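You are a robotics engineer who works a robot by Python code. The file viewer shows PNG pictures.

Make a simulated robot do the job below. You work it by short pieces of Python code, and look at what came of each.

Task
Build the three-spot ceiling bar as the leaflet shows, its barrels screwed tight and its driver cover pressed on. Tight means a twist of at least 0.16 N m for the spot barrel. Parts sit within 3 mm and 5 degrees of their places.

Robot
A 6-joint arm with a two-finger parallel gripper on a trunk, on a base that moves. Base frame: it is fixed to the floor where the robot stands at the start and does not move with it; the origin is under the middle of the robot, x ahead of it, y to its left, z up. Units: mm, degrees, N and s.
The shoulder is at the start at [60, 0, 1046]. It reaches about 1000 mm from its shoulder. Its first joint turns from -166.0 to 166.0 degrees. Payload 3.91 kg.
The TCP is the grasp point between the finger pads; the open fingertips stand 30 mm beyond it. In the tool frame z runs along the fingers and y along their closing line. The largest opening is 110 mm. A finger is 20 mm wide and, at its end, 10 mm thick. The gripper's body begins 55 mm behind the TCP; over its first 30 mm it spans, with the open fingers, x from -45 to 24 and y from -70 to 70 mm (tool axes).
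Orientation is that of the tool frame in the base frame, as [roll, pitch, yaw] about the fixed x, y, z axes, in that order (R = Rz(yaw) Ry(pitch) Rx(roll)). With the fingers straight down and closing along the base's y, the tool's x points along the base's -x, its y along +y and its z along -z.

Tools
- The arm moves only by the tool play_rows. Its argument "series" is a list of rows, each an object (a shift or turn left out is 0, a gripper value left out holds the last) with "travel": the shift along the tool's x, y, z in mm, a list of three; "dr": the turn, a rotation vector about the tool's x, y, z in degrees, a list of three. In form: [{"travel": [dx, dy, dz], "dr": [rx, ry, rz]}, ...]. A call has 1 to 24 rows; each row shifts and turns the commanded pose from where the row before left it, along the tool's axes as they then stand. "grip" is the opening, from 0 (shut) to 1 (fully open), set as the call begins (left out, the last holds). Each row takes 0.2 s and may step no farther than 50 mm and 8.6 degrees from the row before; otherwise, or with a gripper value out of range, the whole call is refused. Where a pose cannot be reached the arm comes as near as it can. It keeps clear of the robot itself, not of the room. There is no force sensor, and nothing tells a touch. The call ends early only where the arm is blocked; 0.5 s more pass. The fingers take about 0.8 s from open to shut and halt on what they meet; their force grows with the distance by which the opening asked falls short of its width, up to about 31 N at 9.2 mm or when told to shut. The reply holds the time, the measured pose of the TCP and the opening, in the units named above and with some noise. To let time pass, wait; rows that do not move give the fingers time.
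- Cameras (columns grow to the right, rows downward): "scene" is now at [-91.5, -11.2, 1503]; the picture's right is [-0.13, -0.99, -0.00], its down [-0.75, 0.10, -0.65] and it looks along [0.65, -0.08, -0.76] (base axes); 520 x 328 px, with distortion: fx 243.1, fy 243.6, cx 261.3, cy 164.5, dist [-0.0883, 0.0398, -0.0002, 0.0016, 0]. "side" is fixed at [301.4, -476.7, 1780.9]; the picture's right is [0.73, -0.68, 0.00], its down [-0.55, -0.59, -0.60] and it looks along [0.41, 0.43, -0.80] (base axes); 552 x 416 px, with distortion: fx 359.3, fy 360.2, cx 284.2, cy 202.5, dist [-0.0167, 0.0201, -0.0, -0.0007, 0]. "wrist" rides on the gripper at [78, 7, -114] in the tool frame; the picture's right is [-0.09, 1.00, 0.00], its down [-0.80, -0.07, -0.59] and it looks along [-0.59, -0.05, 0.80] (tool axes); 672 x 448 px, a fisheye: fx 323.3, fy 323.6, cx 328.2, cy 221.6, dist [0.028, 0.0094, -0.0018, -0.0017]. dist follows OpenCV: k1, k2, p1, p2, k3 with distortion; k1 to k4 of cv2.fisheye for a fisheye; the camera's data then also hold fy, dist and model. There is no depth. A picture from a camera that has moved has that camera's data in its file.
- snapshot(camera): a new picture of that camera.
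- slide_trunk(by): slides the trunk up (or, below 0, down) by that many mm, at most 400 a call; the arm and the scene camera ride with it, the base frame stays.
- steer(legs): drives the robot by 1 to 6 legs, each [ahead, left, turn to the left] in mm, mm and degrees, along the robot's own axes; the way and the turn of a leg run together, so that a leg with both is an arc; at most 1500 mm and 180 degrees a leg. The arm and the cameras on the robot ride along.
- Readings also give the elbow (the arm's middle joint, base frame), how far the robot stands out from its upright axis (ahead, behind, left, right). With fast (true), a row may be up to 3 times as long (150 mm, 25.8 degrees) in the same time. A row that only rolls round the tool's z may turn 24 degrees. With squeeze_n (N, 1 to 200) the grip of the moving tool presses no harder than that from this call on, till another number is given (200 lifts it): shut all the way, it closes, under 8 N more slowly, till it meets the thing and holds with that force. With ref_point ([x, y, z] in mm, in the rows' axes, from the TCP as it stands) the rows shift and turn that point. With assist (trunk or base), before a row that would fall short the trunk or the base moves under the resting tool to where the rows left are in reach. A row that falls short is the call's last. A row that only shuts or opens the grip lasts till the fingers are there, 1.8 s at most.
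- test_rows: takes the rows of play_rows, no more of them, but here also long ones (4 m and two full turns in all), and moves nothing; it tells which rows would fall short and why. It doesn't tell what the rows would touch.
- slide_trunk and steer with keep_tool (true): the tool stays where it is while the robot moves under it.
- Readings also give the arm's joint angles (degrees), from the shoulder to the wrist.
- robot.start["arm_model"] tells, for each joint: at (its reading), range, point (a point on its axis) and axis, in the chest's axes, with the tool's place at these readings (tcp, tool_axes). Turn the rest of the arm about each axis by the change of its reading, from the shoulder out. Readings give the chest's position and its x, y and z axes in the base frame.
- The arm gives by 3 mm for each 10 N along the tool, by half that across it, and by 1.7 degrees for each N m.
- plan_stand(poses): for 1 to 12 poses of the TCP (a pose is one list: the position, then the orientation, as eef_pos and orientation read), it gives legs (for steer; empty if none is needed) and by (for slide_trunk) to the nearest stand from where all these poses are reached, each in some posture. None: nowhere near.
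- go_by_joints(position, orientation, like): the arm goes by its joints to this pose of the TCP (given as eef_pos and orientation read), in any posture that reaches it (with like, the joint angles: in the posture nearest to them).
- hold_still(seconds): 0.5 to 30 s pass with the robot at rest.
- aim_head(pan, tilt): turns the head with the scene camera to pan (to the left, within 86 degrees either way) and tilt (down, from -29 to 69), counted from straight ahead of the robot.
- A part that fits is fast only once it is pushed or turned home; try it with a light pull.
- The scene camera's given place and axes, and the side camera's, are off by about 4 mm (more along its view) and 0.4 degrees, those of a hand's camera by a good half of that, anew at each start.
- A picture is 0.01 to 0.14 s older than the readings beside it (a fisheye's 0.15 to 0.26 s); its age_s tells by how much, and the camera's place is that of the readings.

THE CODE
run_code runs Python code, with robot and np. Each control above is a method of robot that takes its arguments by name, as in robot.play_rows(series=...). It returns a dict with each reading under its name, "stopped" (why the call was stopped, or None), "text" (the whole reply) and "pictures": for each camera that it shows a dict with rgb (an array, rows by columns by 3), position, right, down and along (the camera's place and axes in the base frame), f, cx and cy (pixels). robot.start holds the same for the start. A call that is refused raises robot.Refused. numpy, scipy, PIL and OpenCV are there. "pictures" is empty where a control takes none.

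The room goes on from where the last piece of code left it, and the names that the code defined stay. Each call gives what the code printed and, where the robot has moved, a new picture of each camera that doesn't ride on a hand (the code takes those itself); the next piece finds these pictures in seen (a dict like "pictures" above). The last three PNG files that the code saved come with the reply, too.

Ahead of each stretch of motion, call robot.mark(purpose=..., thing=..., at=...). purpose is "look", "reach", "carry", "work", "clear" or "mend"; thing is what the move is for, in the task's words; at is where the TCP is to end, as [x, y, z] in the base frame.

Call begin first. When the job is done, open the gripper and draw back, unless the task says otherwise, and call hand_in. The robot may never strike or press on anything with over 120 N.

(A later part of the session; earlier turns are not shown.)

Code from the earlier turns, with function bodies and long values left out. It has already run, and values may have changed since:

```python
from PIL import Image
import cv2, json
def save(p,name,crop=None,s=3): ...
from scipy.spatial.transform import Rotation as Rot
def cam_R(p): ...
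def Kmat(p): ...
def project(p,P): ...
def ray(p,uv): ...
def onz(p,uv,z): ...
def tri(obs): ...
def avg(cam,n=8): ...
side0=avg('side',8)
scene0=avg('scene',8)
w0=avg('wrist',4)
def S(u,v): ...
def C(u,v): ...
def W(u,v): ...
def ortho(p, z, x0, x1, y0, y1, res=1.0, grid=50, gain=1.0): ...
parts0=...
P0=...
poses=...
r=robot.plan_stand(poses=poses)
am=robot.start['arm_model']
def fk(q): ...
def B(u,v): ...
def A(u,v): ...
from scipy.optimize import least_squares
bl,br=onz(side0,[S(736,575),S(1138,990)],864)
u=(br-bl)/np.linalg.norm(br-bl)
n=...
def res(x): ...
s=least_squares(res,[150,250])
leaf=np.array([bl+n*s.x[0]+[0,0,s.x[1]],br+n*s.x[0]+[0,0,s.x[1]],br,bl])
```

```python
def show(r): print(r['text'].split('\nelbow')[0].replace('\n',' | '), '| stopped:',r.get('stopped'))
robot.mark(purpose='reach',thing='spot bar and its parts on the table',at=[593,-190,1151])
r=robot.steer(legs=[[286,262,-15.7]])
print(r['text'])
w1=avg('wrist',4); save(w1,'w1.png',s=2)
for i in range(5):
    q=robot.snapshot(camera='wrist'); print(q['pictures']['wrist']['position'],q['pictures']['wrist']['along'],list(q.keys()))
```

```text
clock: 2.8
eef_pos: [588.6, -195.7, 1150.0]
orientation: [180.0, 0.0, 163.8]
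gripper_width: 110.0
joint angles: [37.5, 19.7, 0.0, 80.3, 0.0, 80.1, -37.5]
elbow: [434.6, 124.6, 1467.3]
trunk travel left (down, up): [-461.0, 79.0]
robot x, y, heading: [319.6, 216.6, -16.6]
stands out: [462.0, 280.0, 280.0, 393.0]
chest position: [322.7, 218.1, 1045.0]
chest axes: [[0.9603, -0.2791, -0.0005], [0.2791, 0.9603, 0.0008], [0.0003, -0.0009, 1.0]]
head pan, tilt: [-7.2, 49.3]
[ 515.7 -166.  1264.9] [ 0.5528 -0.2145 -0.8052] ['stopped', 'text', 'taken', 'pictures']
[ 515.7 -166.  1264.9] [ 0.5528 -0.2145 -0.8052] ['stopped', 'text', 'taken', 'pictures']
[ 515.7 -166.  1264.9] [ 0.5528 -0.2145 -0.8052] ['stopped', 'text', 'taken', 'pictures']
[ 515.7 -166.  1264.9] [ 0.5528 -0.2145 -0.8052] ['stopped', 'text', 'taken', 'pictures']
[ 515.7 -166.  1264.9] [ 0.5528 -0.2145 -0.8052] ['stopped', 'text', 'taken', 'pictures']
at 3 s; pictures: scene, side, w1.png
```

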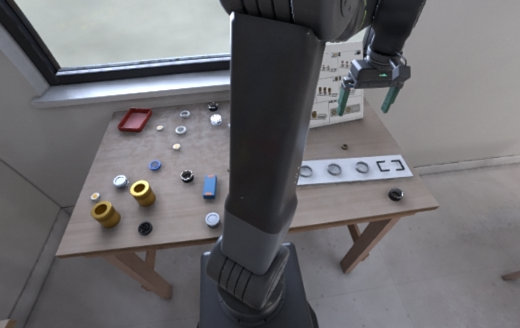

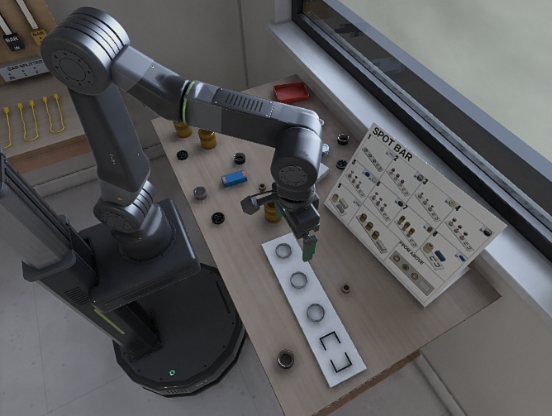

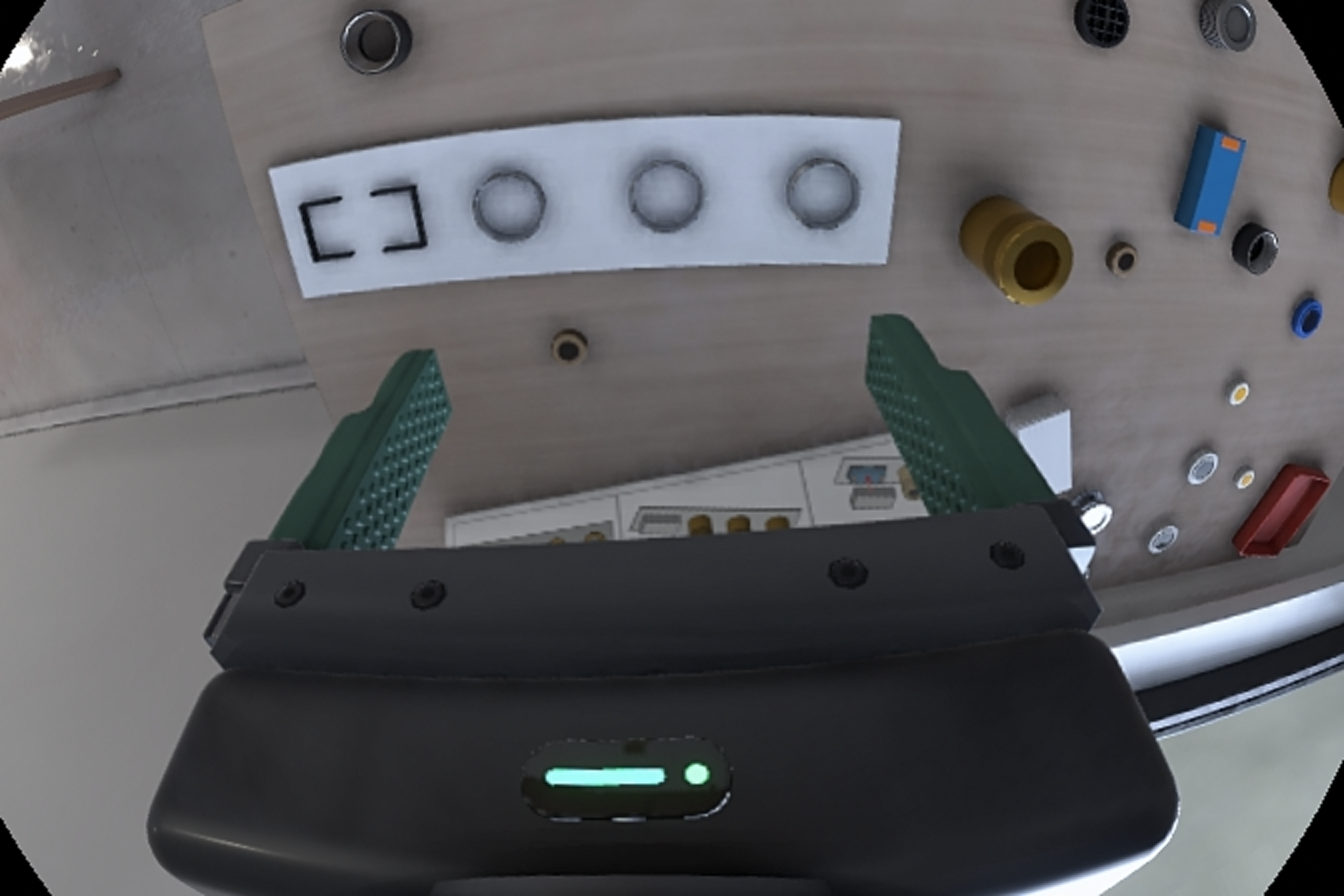

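```python
from scipy.spatial.transform import Slerp
def Rrpy(o): return Rot.from_euler('xyz',o,degrees=True).as_matrix()
def Rdown(yaw,pitch=0):
    # yaw 0: tool x along -X, camera on the robot's side; pitch>0 tips the fingers forward
    return Rot.from_euler('z',yaw,degrees=True).as_matrix()@Rot.from_euler('y',-pitch,degrees=True).as_matrix()@np.diag([-1.,1,-1])
def yaw_of(R): return np.degrees(np.arctan2(-R[0,1],R[1,1]))
ST={'p':np.array(r['eef_pos'],float),'R':Rrpy(r['orientation']),'last':r,'yaw':-16.2,'pitch':0.}
LOG=[]; PICS={}
def plan(wps,vmax=46,wmax=8.0,acc=18,vend=None,blend=40):
    """wps: list of (x,y,z,yaw[,pitch]); corners rounded; returns list of 5-vectors, one a row"""
    pts=[np.r_[ST['p'],ST['yaw'],ST['pitch']]]+[np.r_[w,0.][:5] if len(w)==4 else np.array(w,float) for w in wps]
    k=vmax/wmax
    def L(d): return max(np.linalg.norm(d[:3]),k*np.hypot(d[3],d[4]))
    dense=[pts[0]]
    for i in range(1,len(pts)):
        if i<len(pts)-1:
            a,b,c=pts[i-1],pts[i],pts[i+1]
            la,lc=L(b-a),L(c-b)
            bl=blend[i-1] if hasattr(blend,'__len__') else blend
            fa=min(bl/max(la,1e-6),.5); fc=min(bl/max(lc,1e-6),.5)
            s,e=b+(a-b)*fa,b+(c-b)*fc
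            p0=dense[-1]
            dense+= [p0+(s-p0)*t for t in np.linspace(0,1,40)[1:]]
            dense+= [(1-t)**2*s+2*t*(1-t)*b+t*t*e for t in np.linspace(0,1,30)[1:]]
        else:
            p0=dense[-1]; dense+=[p0+(pts[i]-p0)*t for t in np.linspace(0,1,40)[1:]]
    dense=np.array(dense); s=np.r_[0,np.cumsum([L(d)+1e-9 for d in np.diff(dense,axis=0)])]
    tot=s[-1]; ve=acc if vend is None else vend
    n=1
    while True:
        v=np.array([min(vmax,acc*(i+1),ve*(n-i)) for i in range(n)],float)
        if v.sum()>=tot: break
        n+=1
    sv=np.cumsum(v*tot/v.sum())
    return [np.array([np.interp(x,s,dense[:,j]) for j in range(5)]) for x in sv]
def rows_of(path):
    p,R=ST['p'].copy(),ST['R'].copy(); rows=[]
    for w in path:
        Rn=Rdown(w[3],w[4])
        rows.append({'travel':[float(x) for x in R.T@(w[:3]-p)],'dr':[float(x) for x in Rot.from_matrix(R.T@Rn).as_rotvec(degrees=True)]})
        p,R=w[:3].copy(),Rn
    return rows
def play(path,grip=None,quiet=False,**kw):
    out=None
    while len(path):
        n=len(path) if len(path)<=24 else int(np.ceil(len(path)/np.ceil(len(path)/24)))
        ch,path=path[:n],path[n:]
        rows=rows_of(ch)
        if grip is not None: rows[0]['grip']=float(np.clip(grip/110,0,1))
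        out=robot.play_rows(series=rows,**kw)
        w=ch[-1]; ST.update(p=w[:3].copy(),R=Rdown(w[3],w[4]),yaw=w[3],pitch=w[4],last=out)
        e=np.array(out['eef_pos'])-ST['p']; er=Rot.from_matrix(Rrpy(out['orientation'])@ST['R'].T).as_rotvec(degrees=True)
        LOG.append((w.copy(),out))
        if not quiet or out['stopped']: print('t',out['clock'],'n',len(rows),'cmd',w.round(1),'err',e.round(1),er.round(2),'w',out['gripper_width'],'q',out['joint angles'],'stop',out['stopped'])
        if out['stopped']: print(out['text']); raise RuntimeError('stopped')
    return out
def go(wps,grip=None,squeeze_n=None,**kw):
    k={} if squeeze_n is None else {'squeeze_n':squeeze_n}
    return play(plan(wps,**kw),grip,**k)
def test(wps,**kw):
    pa=plan(wps,**kw); idx=np.unique(np.linspace(0,len(pa)-1,min(24,len(pa))).round().astype(int))
    t=robot.test_rows(series=rows_of([pa[i] for i in idx])); print(len(pa),t['text'])
def look(name,n=4):
    p=avg('wrist',n); p['cmd']=(ST['p'].copy(),ST['R'].copy()); o=ST['last']
    p['meas']=(np.array(o['eef_pos'],float),Rrpy(o['orientation'])); p['width']=o['gripper_width']; p['q']=o['joint angles']
    PICS[name]=p; return p
w1['cmd']=(ST['p'].copy(),ST['R'].copy()); w1['meas']=w1['cmd']; PICS['w1']=w1
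side1=avg('side',6); scene1=avg('scene',6)
test([(690,-255,1165,-8,42)])
robot.mark(purpose='look',thing='leaflet',at=[690,-255,1165])
o=go([(690,-255,1165,-8,42)])
print(o['text'], o['pictures'].keys())
p=look('leaf',6); save(p['rgb'][::-1,::-1],'w.png',s=2)
```

```text
8 every row is in reach
t 5.4 n 8 cmd [ 690. -255. 1165.   -8.   42.] err [-0.6  2.7 -1. ] [0.25 0.17 0.1 ] w 110.0 q [45.7, 23.2, 0.0, 75.3, 38.5, 60.2, -67.2] stop None
clock: 5.4
eef_pos: [689.4, -252.3, 1164.0]
orientation: [179.7, 41.8, 171.9]
gripper_width: 110.0
joint angles: [45.7, 23.2, 0.0, 75.3, 38.5, 60.2, -67.2]
elbow: [437.2, 93.9, 1464.6]
joints allow a turn about the tool's z of: [240.0, -100.0]
trunk travel left (down, up): [-461.0, 79.0]
robot x, y, heading: [319.7, 216.6, -16.6]
stands out: [521.0, 280.0, 280.0, 427.0]
chest position: [322.6, 217.9, 1045.0]
chest axes: [[0.9603, -0.2791, -0.0004], [0.2791, 0.9603, 0.001], [0.0001, -0.0011, 1.0]]
head pan, tilt: [-7.2, 49.3] dict_keys([])
at 5 s; pictures: scene, side, w.png
```

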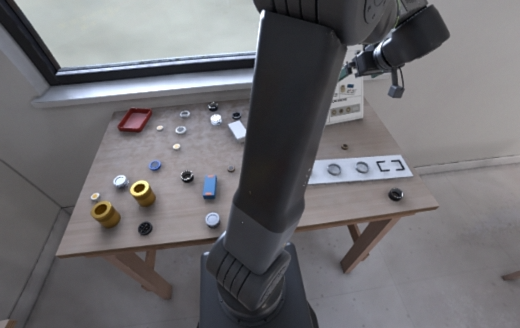

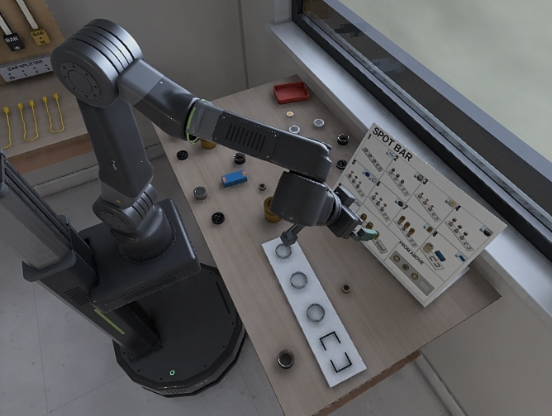

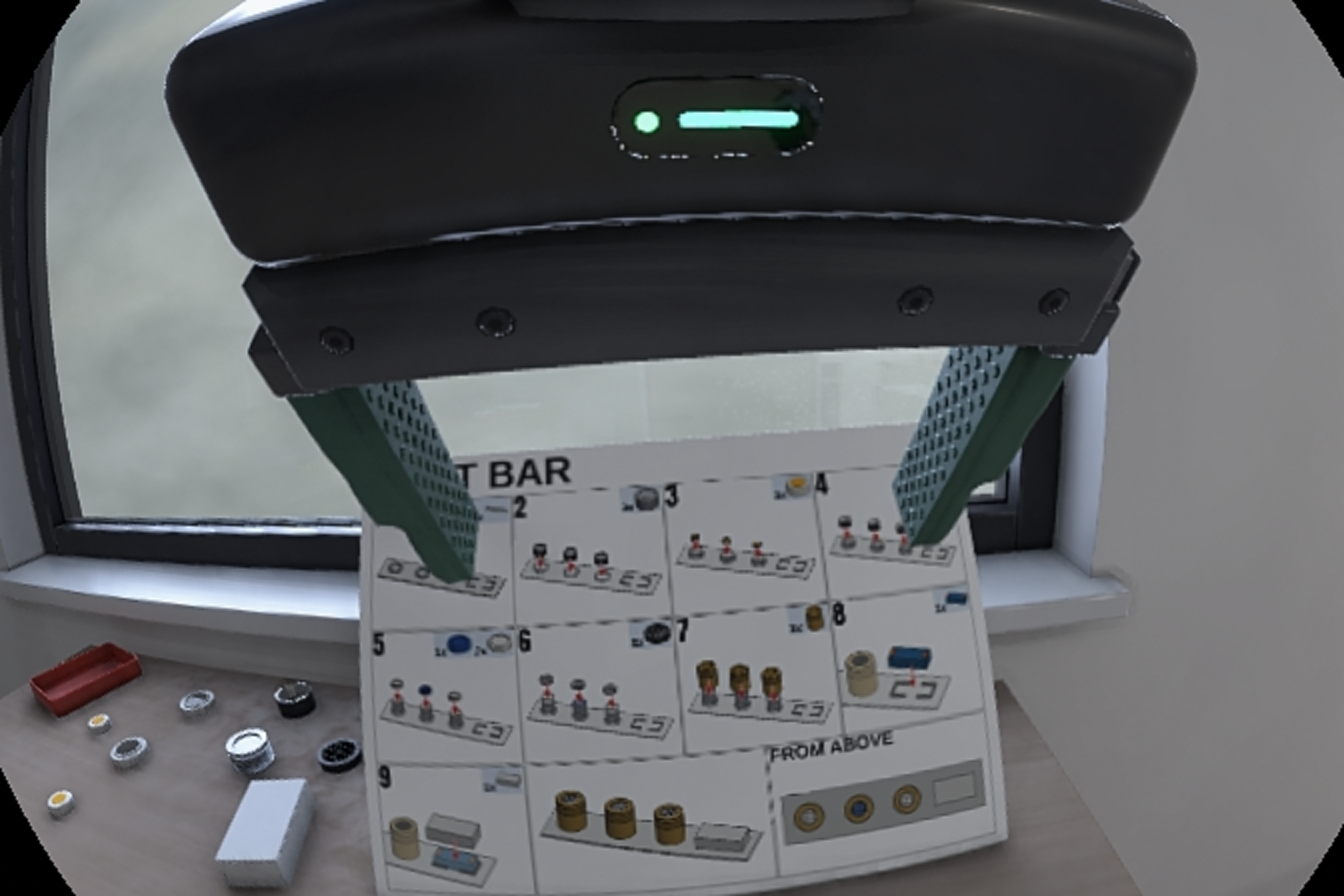

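```python
p=look('leaf',12)
im=p['rgb'][::-1,::-1]
im2=np.clip(im*1.7,0,255).astype(np.uint8)
save(im2,'a.png',(178,225,350,448),6)
save(im2,'b.png',(325,225,510,448),6)
save(im,'c.png',(10,315,190,448),7)
```

```text
at 5 s; pictures: a.png, b.png, c.png
```

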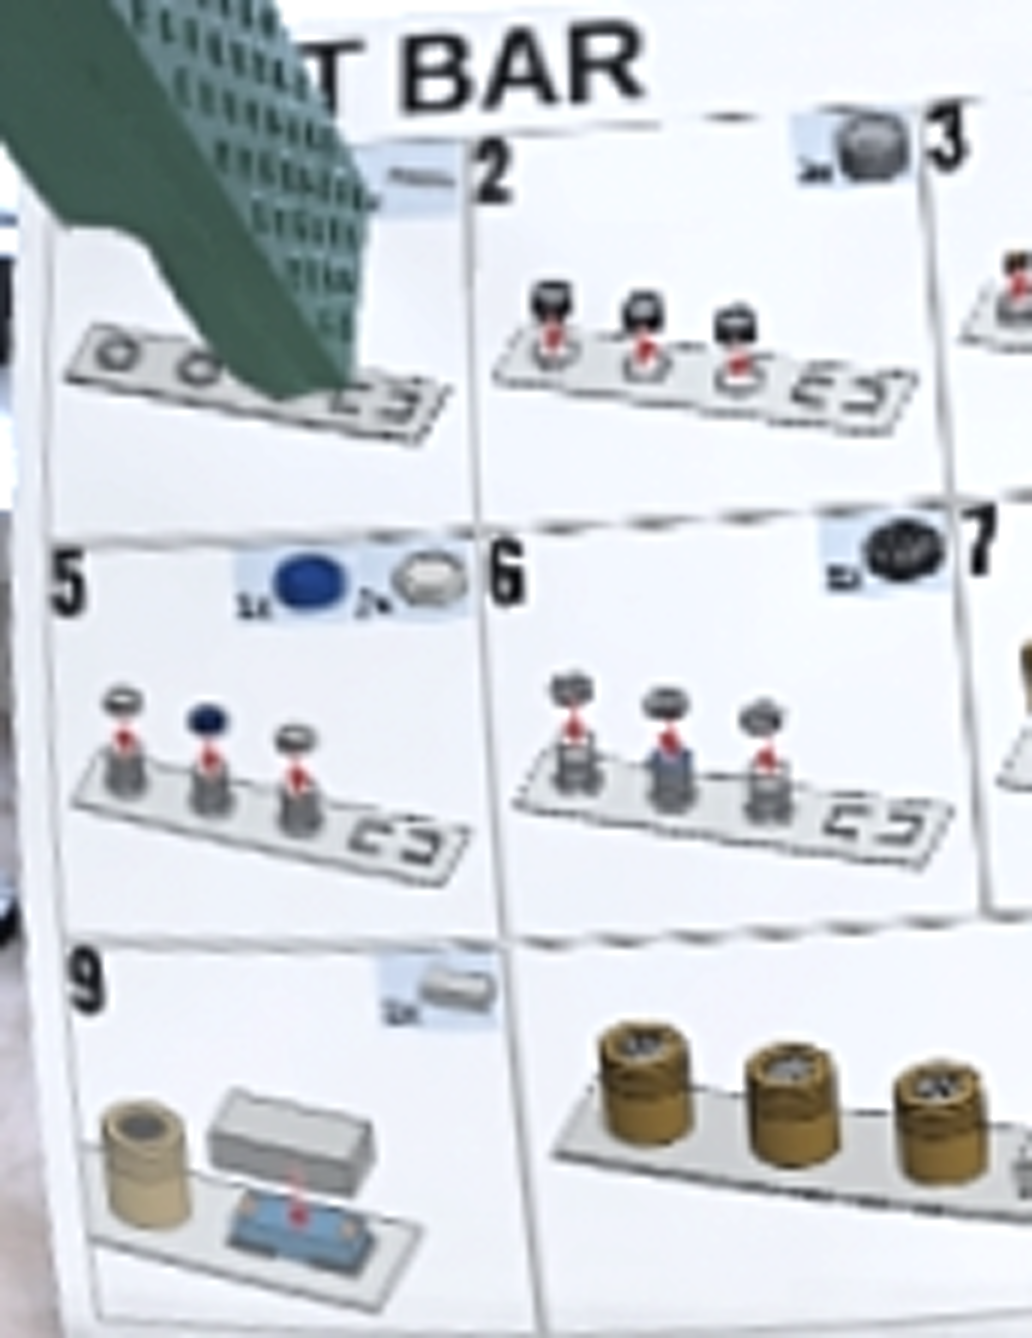

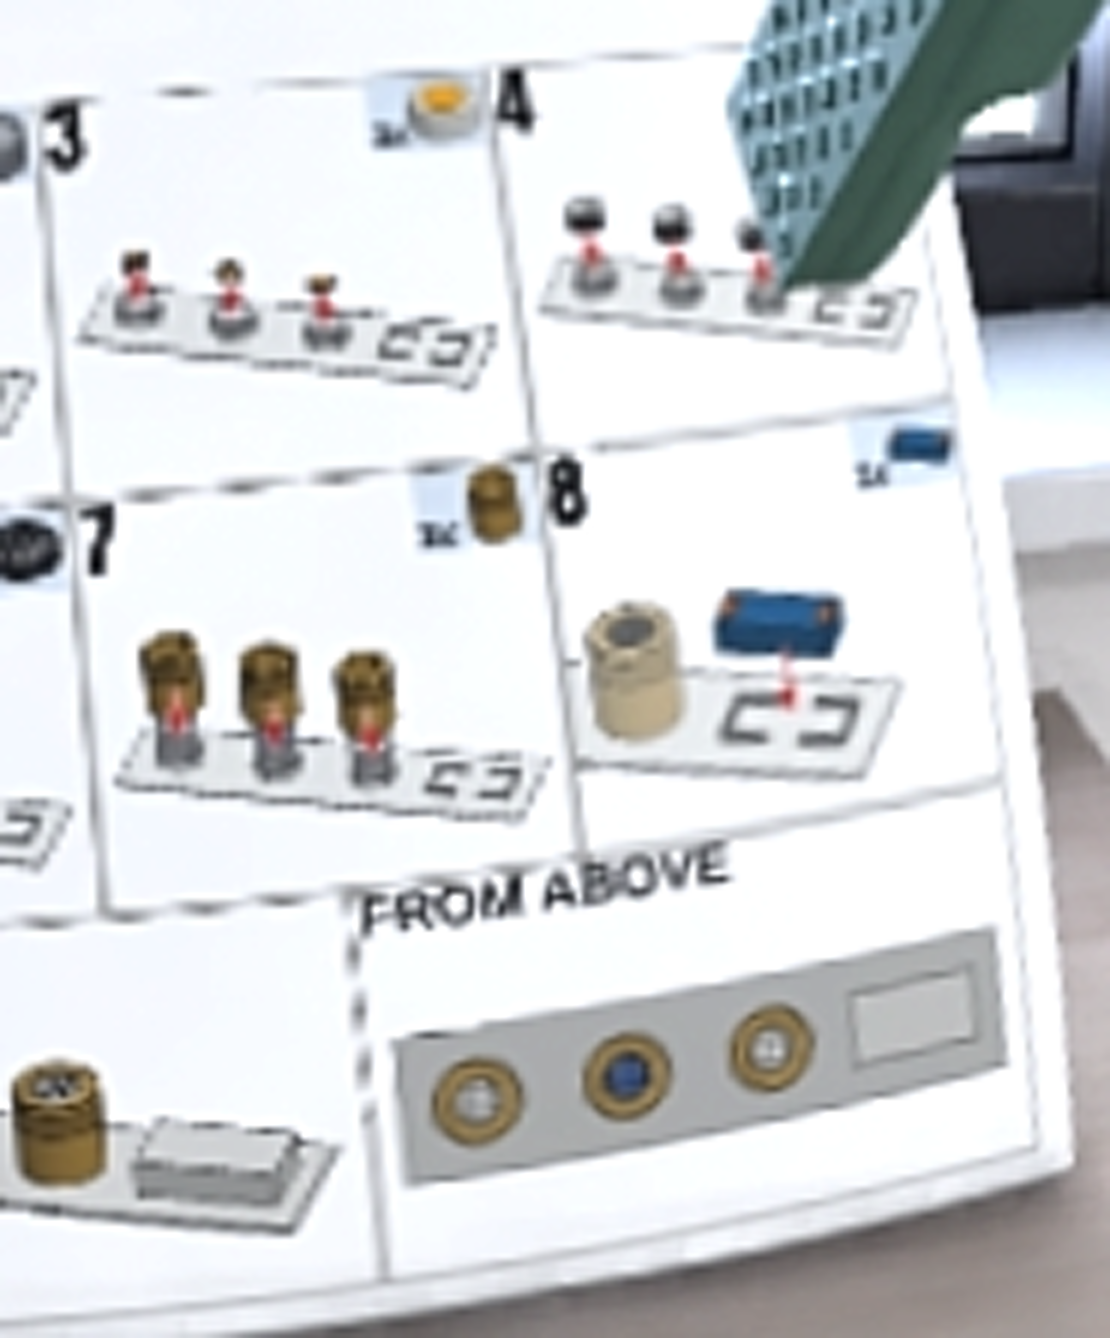

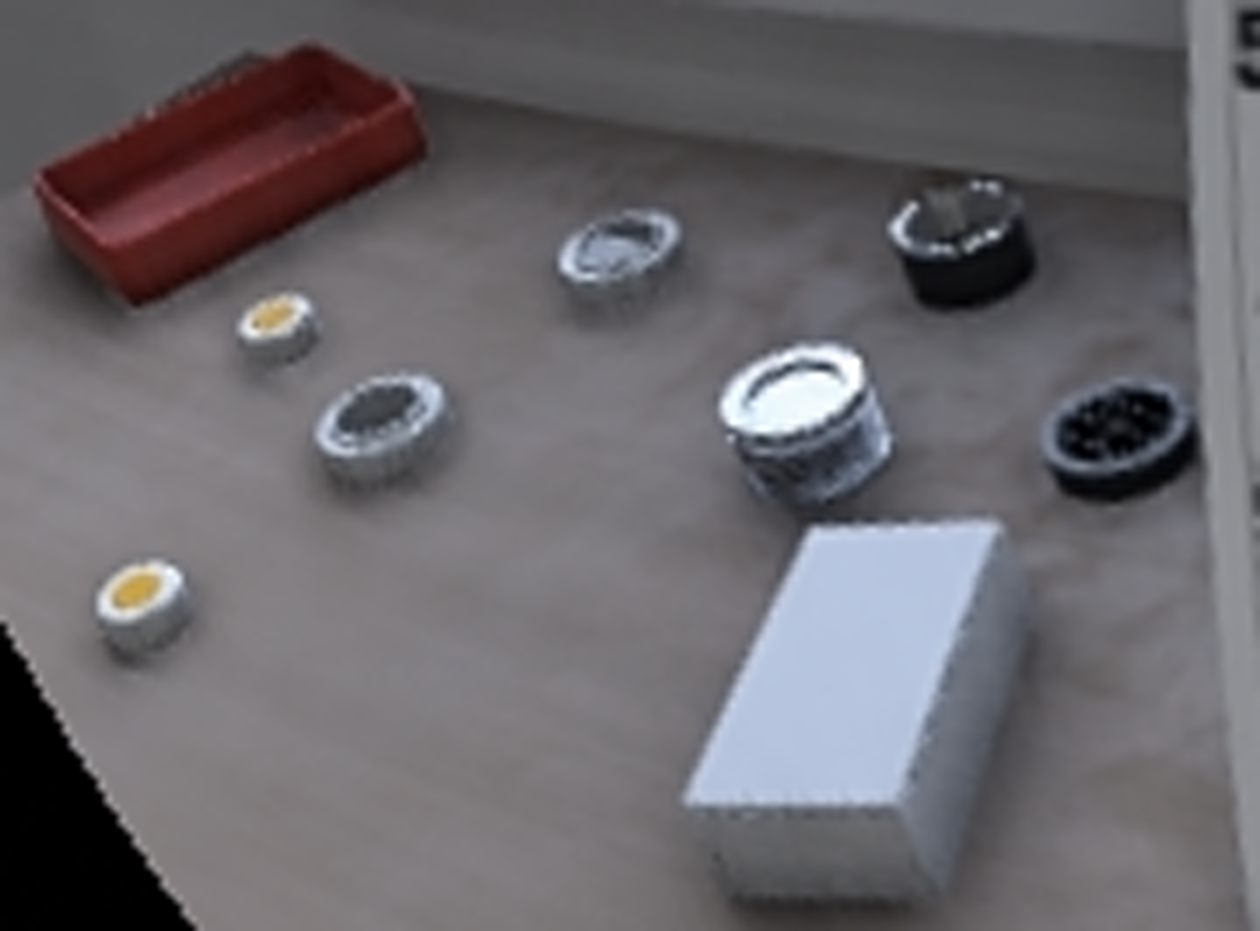

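```python
def persp(p,X,half=40,n=600,gain=1.0):
    """virtual pinhole view centred on X, base z up in the picture"""
    X=np.array(X,float); d=X-p['position']; D=np.linalg.norm(d); d/=D
    rt=np.cross(d,[0,0,1.]); rt/=np.linalg.norm(rt); dn=np.cross(d,rt)
    g=np.linspace(-half,half,n); U,V=np.meshgrid(g,g)
    P=X+U.reshape(-1,1)*rt+V.reshape(-1,1)*dn
    uv=project(p,P).astype(np.float32)
    im=cv2.remap(p['rgb'],uv[:,0].reshape(n,n),uv[:,1].reshape(n,n),cv2.INTER_CUBIC)
    im=np.clip(im.astype(float)*gain,0,255).astype(np.uint8)
    def f(Q):
        c=np.atleast_2d(Q)-p['position']; s=D/(c@d)
        return np.stack([((c@rt)*s+half)/(2*half)*(n-1),((c@dn)*s+half)/(2*half)*(n-1)],1)
    return im,f
def circ(c,r,n=90,a0=0,a1=360):
    a=np.radians(np.linspace(a0,a1,n)); return np.c_[c[0]+r*np.cos(a),c[1]+r*np.sin(a),np.full(n,c[2])]
def dots(im,uv,col=(255,0,0),r=1):
    for u,v in uv: cv2.circle(im,(int(round(u*16)),int(round(v*16))),r*16,col,-1,cv2.LINE_AA,4)
def tile(ims,name,nc=3):
    while len(ims)%nc: ims=ims+[np.zeros_like(ims[0])]
    Image.fromarray(np.vstack([np.hstack(ims[i:i+nc]) for i in range(0,len(ims),nc)])).save(name)
ims=[persp(w0,(581,-292,870),40,500)[0],persp(w1,(581,-292,870),40,500)[0],persp(w1,(643,-102,870),40,500)[0],
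     persp(w0,(550,-390,870),60,500)[0],persp(w1,(550,-390,870),60,500)[0],persp(w1,(593,229,872),40,500)[0],
     persp(w0,(443,-325,872),40,500)[0],persp(w1,(443,-325,872),40,500)[0],persp(w1,(712,8,890),60,500)[0]]
tile(ims,'a.png')
print(tri([(w0,W(507,328)),(w1,W(269,168))]),tri([(w0,W(495,437)),(w1,W(304,298))]),tri([(w0,W(485,154)),(w1,W(202,18))]))
test([(600,100,1060,-30,0),(593,229,960,-40,0),(593,229,895,-40,0)])
test([(600,100,1060,-16,0),(593,229,960,-16,0),(593,229,895,-16,0)])
```

```text
(array([ 482.51061482, -437.5656644 ,  858.0563654 ]), [array([ 0.9, -0.8]), array([-0.6,  1. ])]) (array([ 576.25219933, -469.12493754,  857.74083787]), [array([ 0.2, -0.2]), array([-0.2,  0.2])]) (array([ 361.48155047, -432.45337144,  848.18611443]), [array([ 0.1, -0.1]), array([-0.1,  0.1])])
15 every row is in reach
15 every row is in reach
at 5 s; pictures: scene, side, a.png
```

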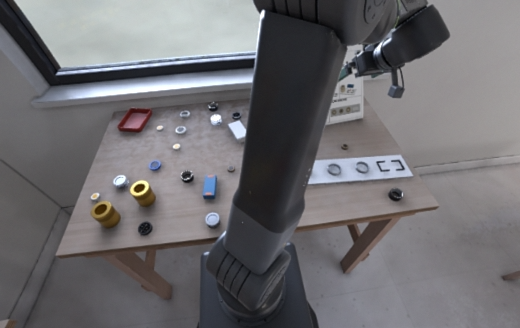

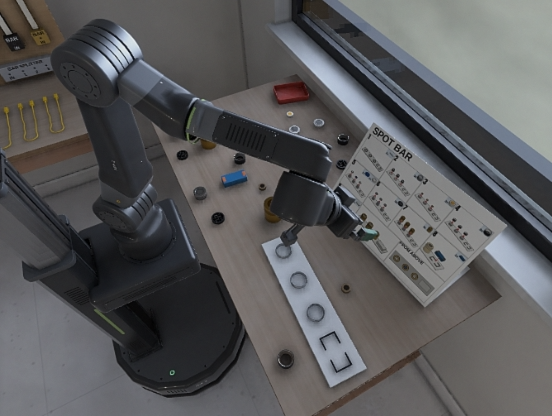

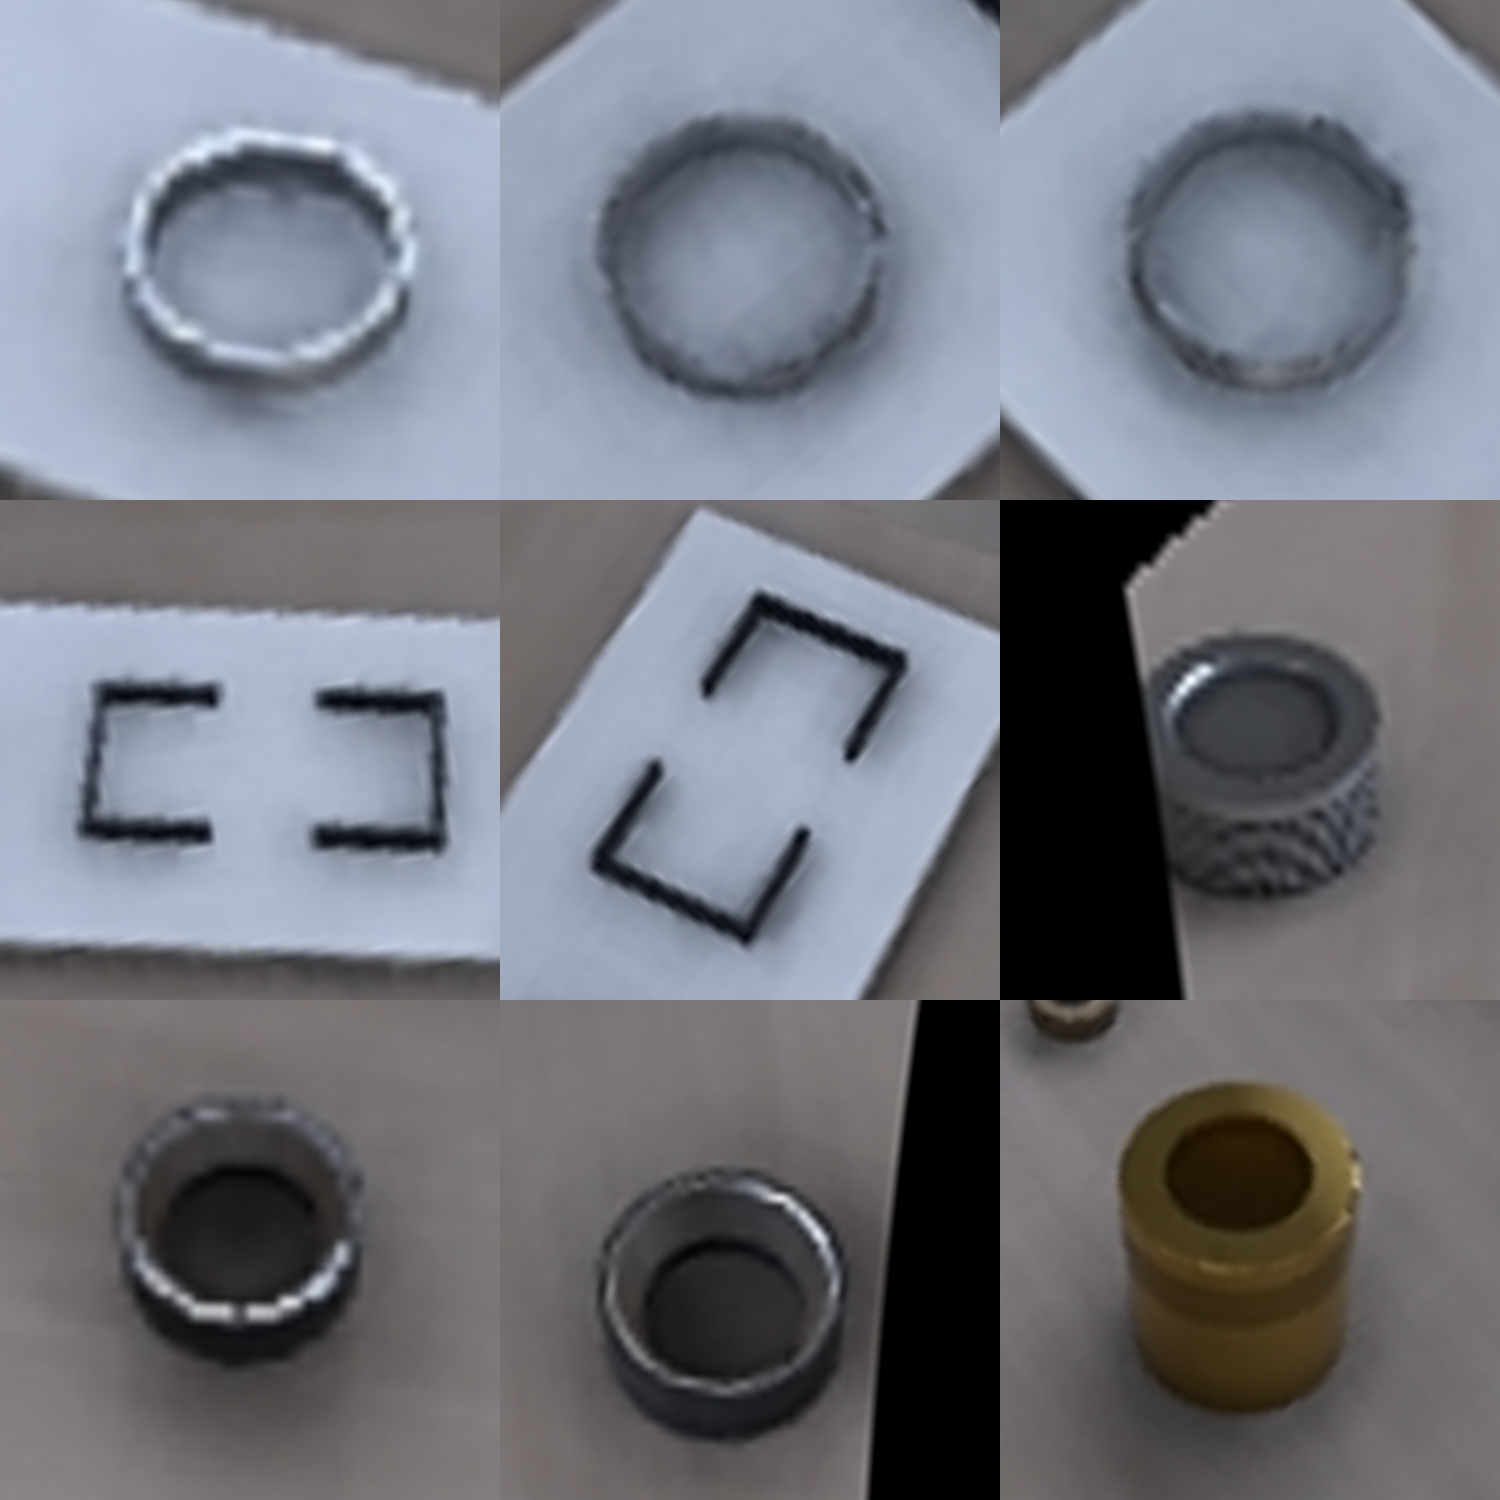

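```python
robot.mark(purpose='reach',thing='heat sink 1',at=[593,229,898])
o=go([(605,130,1040,-35,0),(593,229,975,-45,0)],grip=64,blend=80)
p=look('hsB_1'); save(p['rgb'][::-1,::-1],'w.png',s=2)
```

```text
Traceback (most recent call last):
  File "code10", line 3, in <module>
    o=go([(605,130,1040,-35,0),(593,229,975,-45,0)],grip=64,blend=80)
  File "code7", line 60, in go
    return play(plan(wps,**kw),grip,**k)
  File "code7", line 51, in play
    out=robot.play_rows(series=rows,**kw)
Refused: a row must be an object with the names that the interface gives
at 5 s; pictures: none, as the robot has not moved
```

```python
def play(path,grip=None,quiet=False,**kw):
    out=None
    while len(path):
        n=len(path) if len(path)<=24 else int(np.ceil(len(path)/np.ceil(len(path)/24)))
        ch,path=path[:n],path[n:]
        rows=rows_of(ch)
        if grip is not None: kw['grip']=float(np.clip(grip/110,0,1))
        out=robot.play_rows(series=rows,**kw)
        w=ch[-1]; ST.update(p=w[:3].copy(),R=Rdown(w[3],w[4]),yaw=w[3],pitch=w[4],last=out)
        e=np.array(out['eef_pos'])-ST['p']; er=Rot.from_matrix(Rrpy(out['orientation'])@ST['R'].T).as_rotvec(degrees=True)
        LOG.append((w.copy(),out))
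        if not quiet or out['stopped']: print('t',out['clock'],'n',len(rows),'cmd',w.round(1),'err',e.round(1),er.round(2),'w',out['gripper_width'],'q',out['joint angles'],'chest',out['chest position'],'stop',out['stopped'])
        if out['stopped']: print(out['text']); raise RuntimeError('stopped')
    return out
robot.mark(purpose='reach',thing='heat sink 1',at=[593,229,898])
o=go([(605,130,1040,-35,0),(593,229,975,-45,0)],grip=64,blend=80)
p=look('hsB_1'); save(p['rgb'][::-1,::-1],'w.png',s=2)
```

```text
t 9.2 n 14 cmd [593. 229. 975. -45.   0.] err [-1.9  2.   1.8] [ 0.14 -0.14  0.1 ] w 64.2 q [-41.4, 6.0, 0.0, 131.1, 0.1, 42.7, 70.1] chest [321.5, 219.0, 1045.1] stop None
at 9 s; pictures: scene, side, w.png
```

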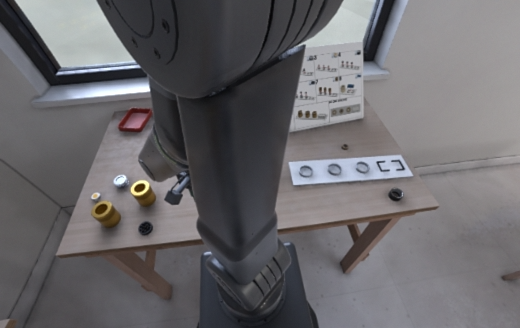

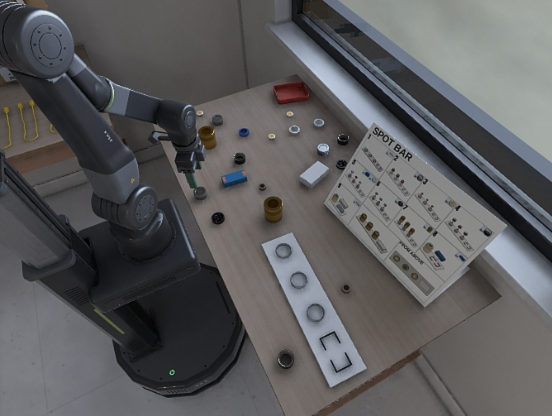

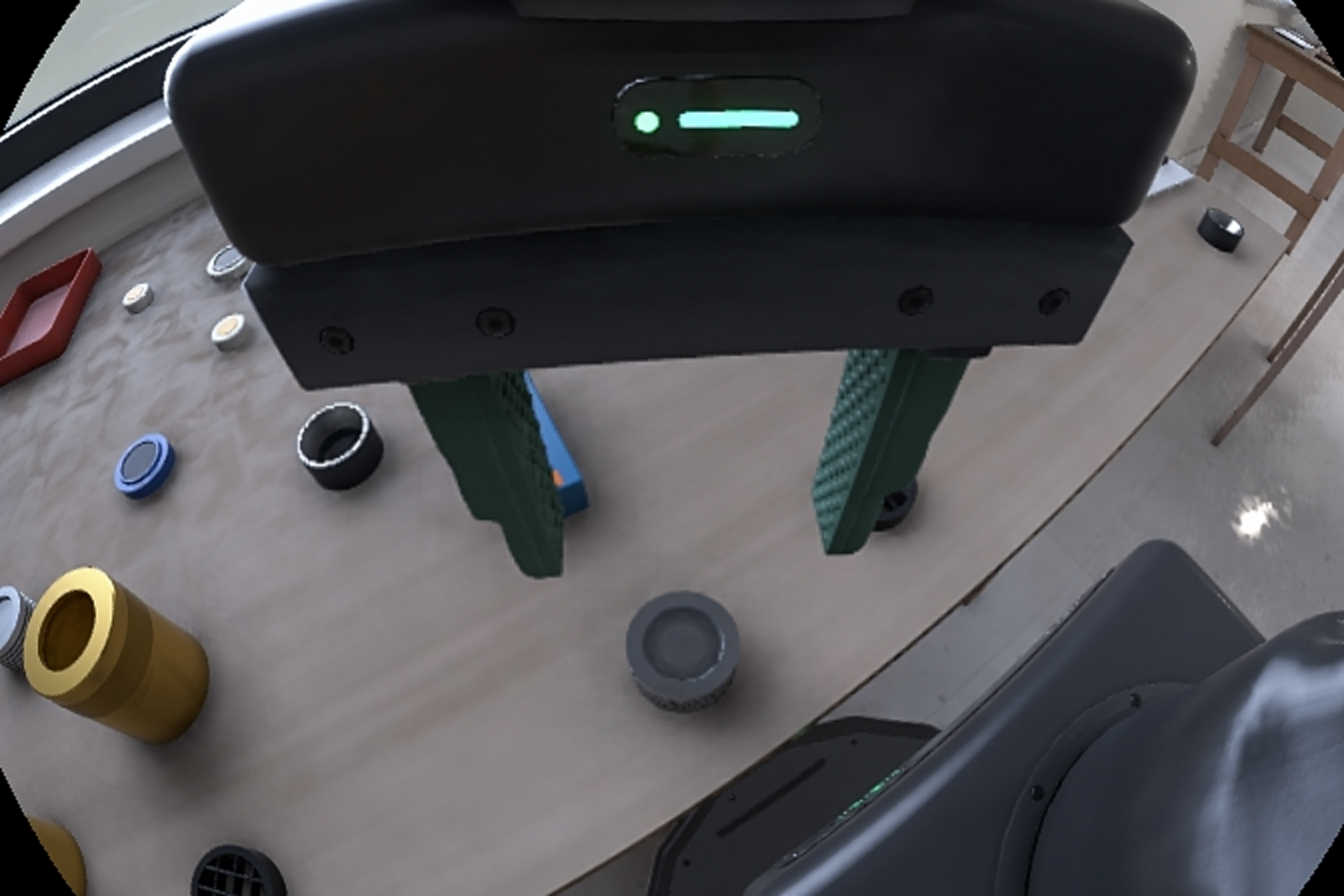

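```python
from scipy.ndimage import map_coordinates, gaussian_filter1d
def samp(im,uv):
    return np.stack([map_coordinates(im[...,c].astype(float),[uv[...,1],uv[...,0]],order=3,mode='nearest') for c in range(3)],-1)
def edges(p,P,Nrm,w=3.,pol=0,chan=None):
    """P: 3D points, Nrm: 3D outward directions. strongest edge within +-w px. pol>0: brighter outside"""
    uv=project(p,P); t=np.gradient(uv,axis=0); t/=np.linalg.norm(t,axis=1)[:,None]
    n=np.c_[t[:,1],-t[:,0]]; n*=np.sign(((project(p,P+Nrm*.5)-uv)*n).sum(1))[:,None]
    s=np.arange(-w-1,w+1.01,.1)
    prof=np.mean([samp(p['rgb'],uv[:,None]+s[None,:,None]*n[:,None]+k*t[:,None]) for k in (-.7,0,.7)],0)
    g=gaussian_filter1d(prof,5,axis=1,order=1)*10
    if chan is not None: m=g@np.array(chan,float); m=np.abs(m) if pol==0 else m*pol
    else: m=np.linalg.norm(g,axis=2)/1.73 if pol==0 else g.mean(2)*pol
    m[:,:10]=-1e3;m[:,-10:]=-1e3
    i=m.argmax(1); mm=m.max(1); mm[(i<=10)|(i>=len(s)-11)]=0
    return uv+s[i][:,None]*n,n,mm
def arcpts(p,c,r,arcs,step=4):
    # angles counted from the direction that points from the circle to the camera (0 = near side)
    d=p['position']-c; a0=np.degrees(np.arctan2(d[1],d[0]))
    return [np.radians(a0+np.arange(a,b+.1,step)) for a,b in arcs]
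def fitc(p,c,rings,free='xy',ws=(4,2.5,1.5),thr=2.,draw=None,half=35,gain=1.3,verbose=True):
    """rings: list of (dz,r,arcs,pol); all on one upright axis through c"""
    c=np.array(c,float); rs=np.array([g[1] for g in rings],float); dz=np.array([g[0] for g in rings],float)
    for w in ws:
        E=[]
        for k,g in enumerate(rings):
            for a in arcpts(p,c,rs[k],g[2]):
                N=np.c_[np.cos(a),np.sin(a),0*a]
                e,n,m=edges(p,c+[0,0,dz[k]]+rs[k]*N,N,w,g[3],g[4] if len(g)>4 else None); ok=m>thr
                E.append((k,N[ok],e[ok],n[ok]))
        def unpack(x):
            cc=c.copy(); cc[:2]=x[:2]; i=2; r=rs.copy(); d=dz.copy()
            if 'z' in free: cc[2]=x[i]; i+=1
            if 'r' in free: r=x[i:i+len(rs)]; i+=len(rs)
            if 'h' in free: d[1:]=x[i:i+len(rs)-1]
            return cc,r,d
        def res(x):
            cc,r,d=unpack(x)
            return np.concatenate([((project(p,cc+[0,0,d[k]]+r[k]*N)-e)*n).sum(1) for k,N,e,n in E if len(N)])
        x0=np.r_[c[:2],[c[2]] if 'z' in free else [],rs if 'r' in free else [],dz[1:] if 'h' in free else []]
        s=least_squares(res,x0,loss='cauchy',f_scale=.3); c,rs,dz=unpack(s.x)
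    if verbose: print('fit',c.round(2),'r',rs.round(2),'dz',dz.round(2),'med',np.median(np.abs(s.fun)).round(2),'n',len(s.fun))
    if draw is not None:
        im,f=persp(p,c+[0,0,dz.mean()],half,500,gain)
        for k in range(len(rs)): dots(im,f(circ(c+[0,0,dz[k]],rs[k],48)))
        for k,N,e,n in E:
            if len(e): dots(im,f(p['position']+ray(p,e)*200),(0,255,0))
        draw.append(im)
    fitc.E=E; fitc.rs=rs; fitc.dz=dz
    return c
def F(u,v): return (671-(u/2-.25),447-(v/2-.25))   # from the flipped 2x picture
def intool(p,X,which='meas'):
    t,R=p[which]; return (np.array(X)-t)@R
p=PICS['hsB_1']; D=[]
c=onz(p,F(683,646),876)[0]
c=fitc(p,c,[(0,20,[(60,300)],1)],'xyr',draw=D)
print(intool(p,c), intool(p,p['position']))
print('refA',tri([(w1,W(1261,252)),(p,F(335,436)),(w0,W(1200,543))]))
print('blue',tri([(w1,W(1309,319)),(p,F(142,463)),(w0,W(1213,584))]))
print('ledB',tri([(w1,W(1241,394)),(p,F(228,327)),(w0,W(1147,625)),(PICS['leaf'],F(60,799))]))
print('hsB',tri([(w1,W(1235,22)),(p,F(683,646)),(w0,W(1246,408))]))
print('refC',tri([(w1,W(371,42)),(p,F(1223,221)),(w0,W(666,275))]))
D.append(persp(p,c,35,500,1.5)[0])
D.append(persp(p,(782,264,870),35,500,1.5)[0])
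D.append(persp(p,(753,402,885),55,500,1.2)[0])
D.append(persp(p,(877,358,865),35,500,1.2)[0])
D.append(persp(p,(939,273,865),35,500,1.2)[0])
tile(D,'a.png')
```

```text
fit [591.62 234.56 876.  ] r [19.75] dz [0.] med 0.1 n 56
[  2.1390449    2.53623288 100.80946727] [  77.98080077    7.95617956 -113.27291785]
refA (array([783.79419846, 267.73798782, 868.66214437]), [array([ 0.2, -1.3]), array([1.3, 0.9]), array([-0.6,  0.2])])
blue (array([884.19327397, 364.11434959, 858.57126026]), [array([-0.5,  0.1]), array([0.8, 0.9]), array([ 0.3, -0.4])])
ledB (array([941.83641305, 274.48075068, 862.00788863]), [array([-0.1, -0.2]), array([1.1, 1.5]), array([ 0.8, -0.2]), array([-1.3, -1.1])])
hsB (array([593.17501384, 233.89248544, 869.94458667]), [array([-0.7, -0.6]), array([1.3, 1. ]), array([ 0.4, -0. ])])
refC (array([ 449.11191591, -322.68611155,  869.69903258]), [array([-0.6,  0.1]), array([0.8, 0.7]), array([ 0.7, -1.3])])
at 9 s; pictures: a.png
```

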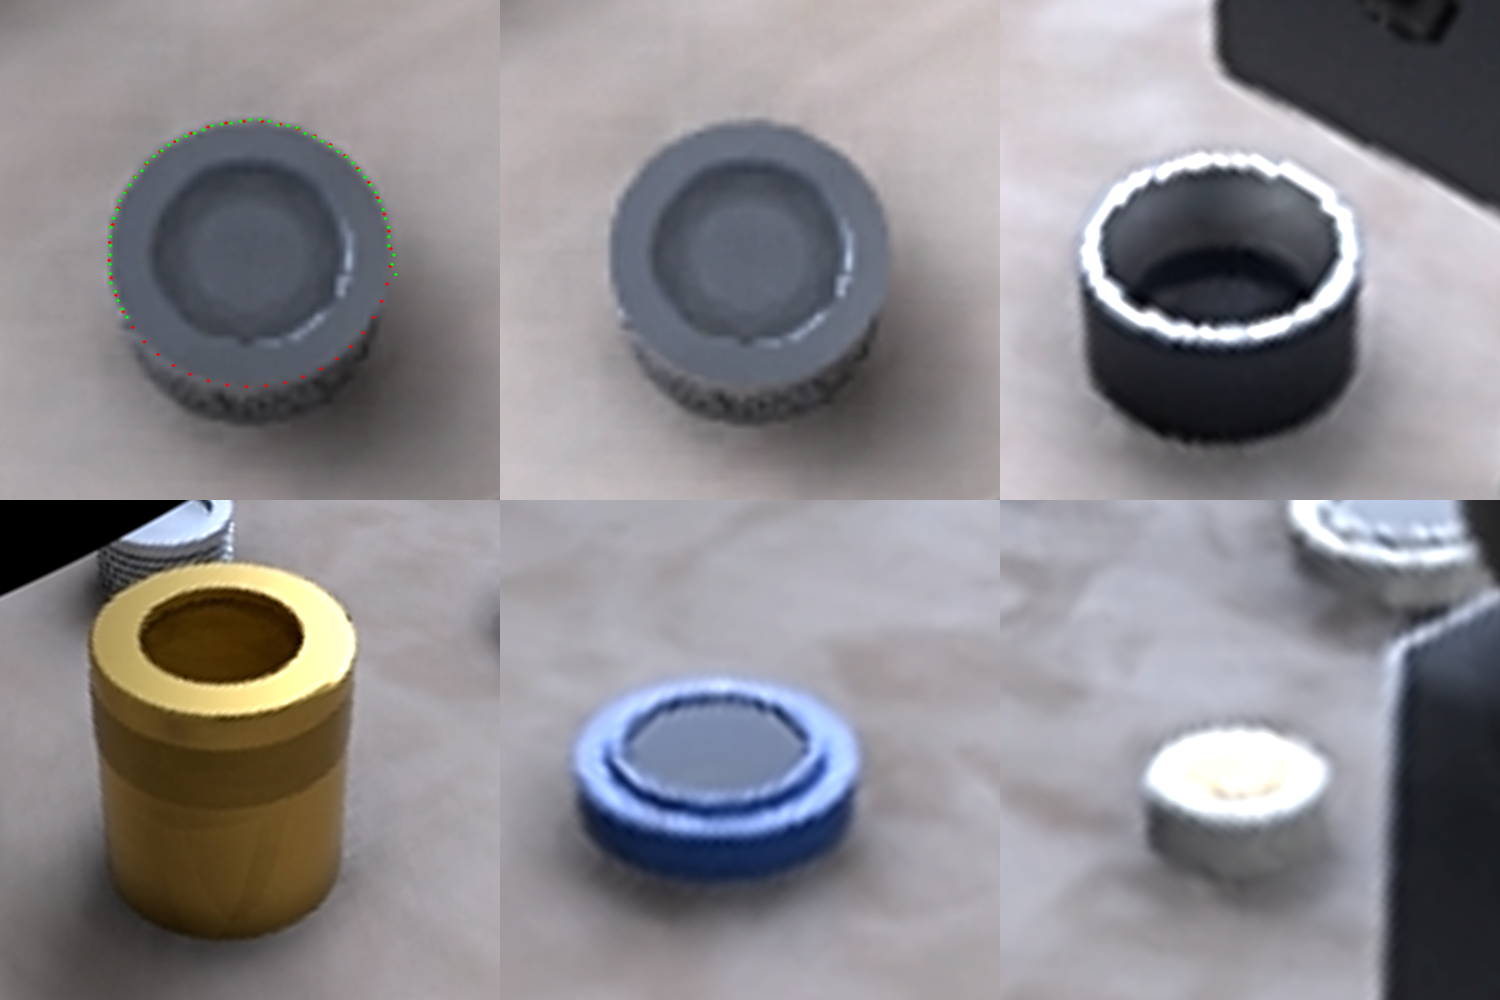

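```python
o=go([(594.5,232.5,903,-45,0)],vend=12)
p=look('hsB_2'); save(p['rgb'][::-1,::-1],'w.png',s=2)
D=[]
c2=fitc(p,(592.5,234,873),[(0,20,[(60,300)],1)],'xyz',ws=(6,4,2.5,1.5),draw=D); print(intool(p,c2))
c1=fitc(PICS['hsB_1'],(592.5,234,873),[(0,20,[(80,280)],1)],'xyz',draw=D); print(intool(PICS['hsB_1'],c1))
D.append(persp(p,c2,35,500,1.5)[0]); tile(D,'a.png')
```

```text
t 10.6 n 4 cmd [594.5 232.5 903.  -45.    0. ] err [-0.4  2.2  1.1] [-0.   0.   0.2] w 64.2 q [-41.9, 22.7, 0.0, 135.4, 0.1, 21.9, 70.6] chest [321.8, 219.1, 1045.1] stop None
fit [590.56 234.78 873.88] r [20.] dz [0.] med 0.11 n 59
[ 2.56713311 -2.44241634 30.22260949]
fit [592.15 233.97 873.64] r [20.] dz [0.] med 0.1 n 51
[  1.3507767    2.48953588 103.16614782]
at 11 s; pictures: scene, side, w.png, a.png
```

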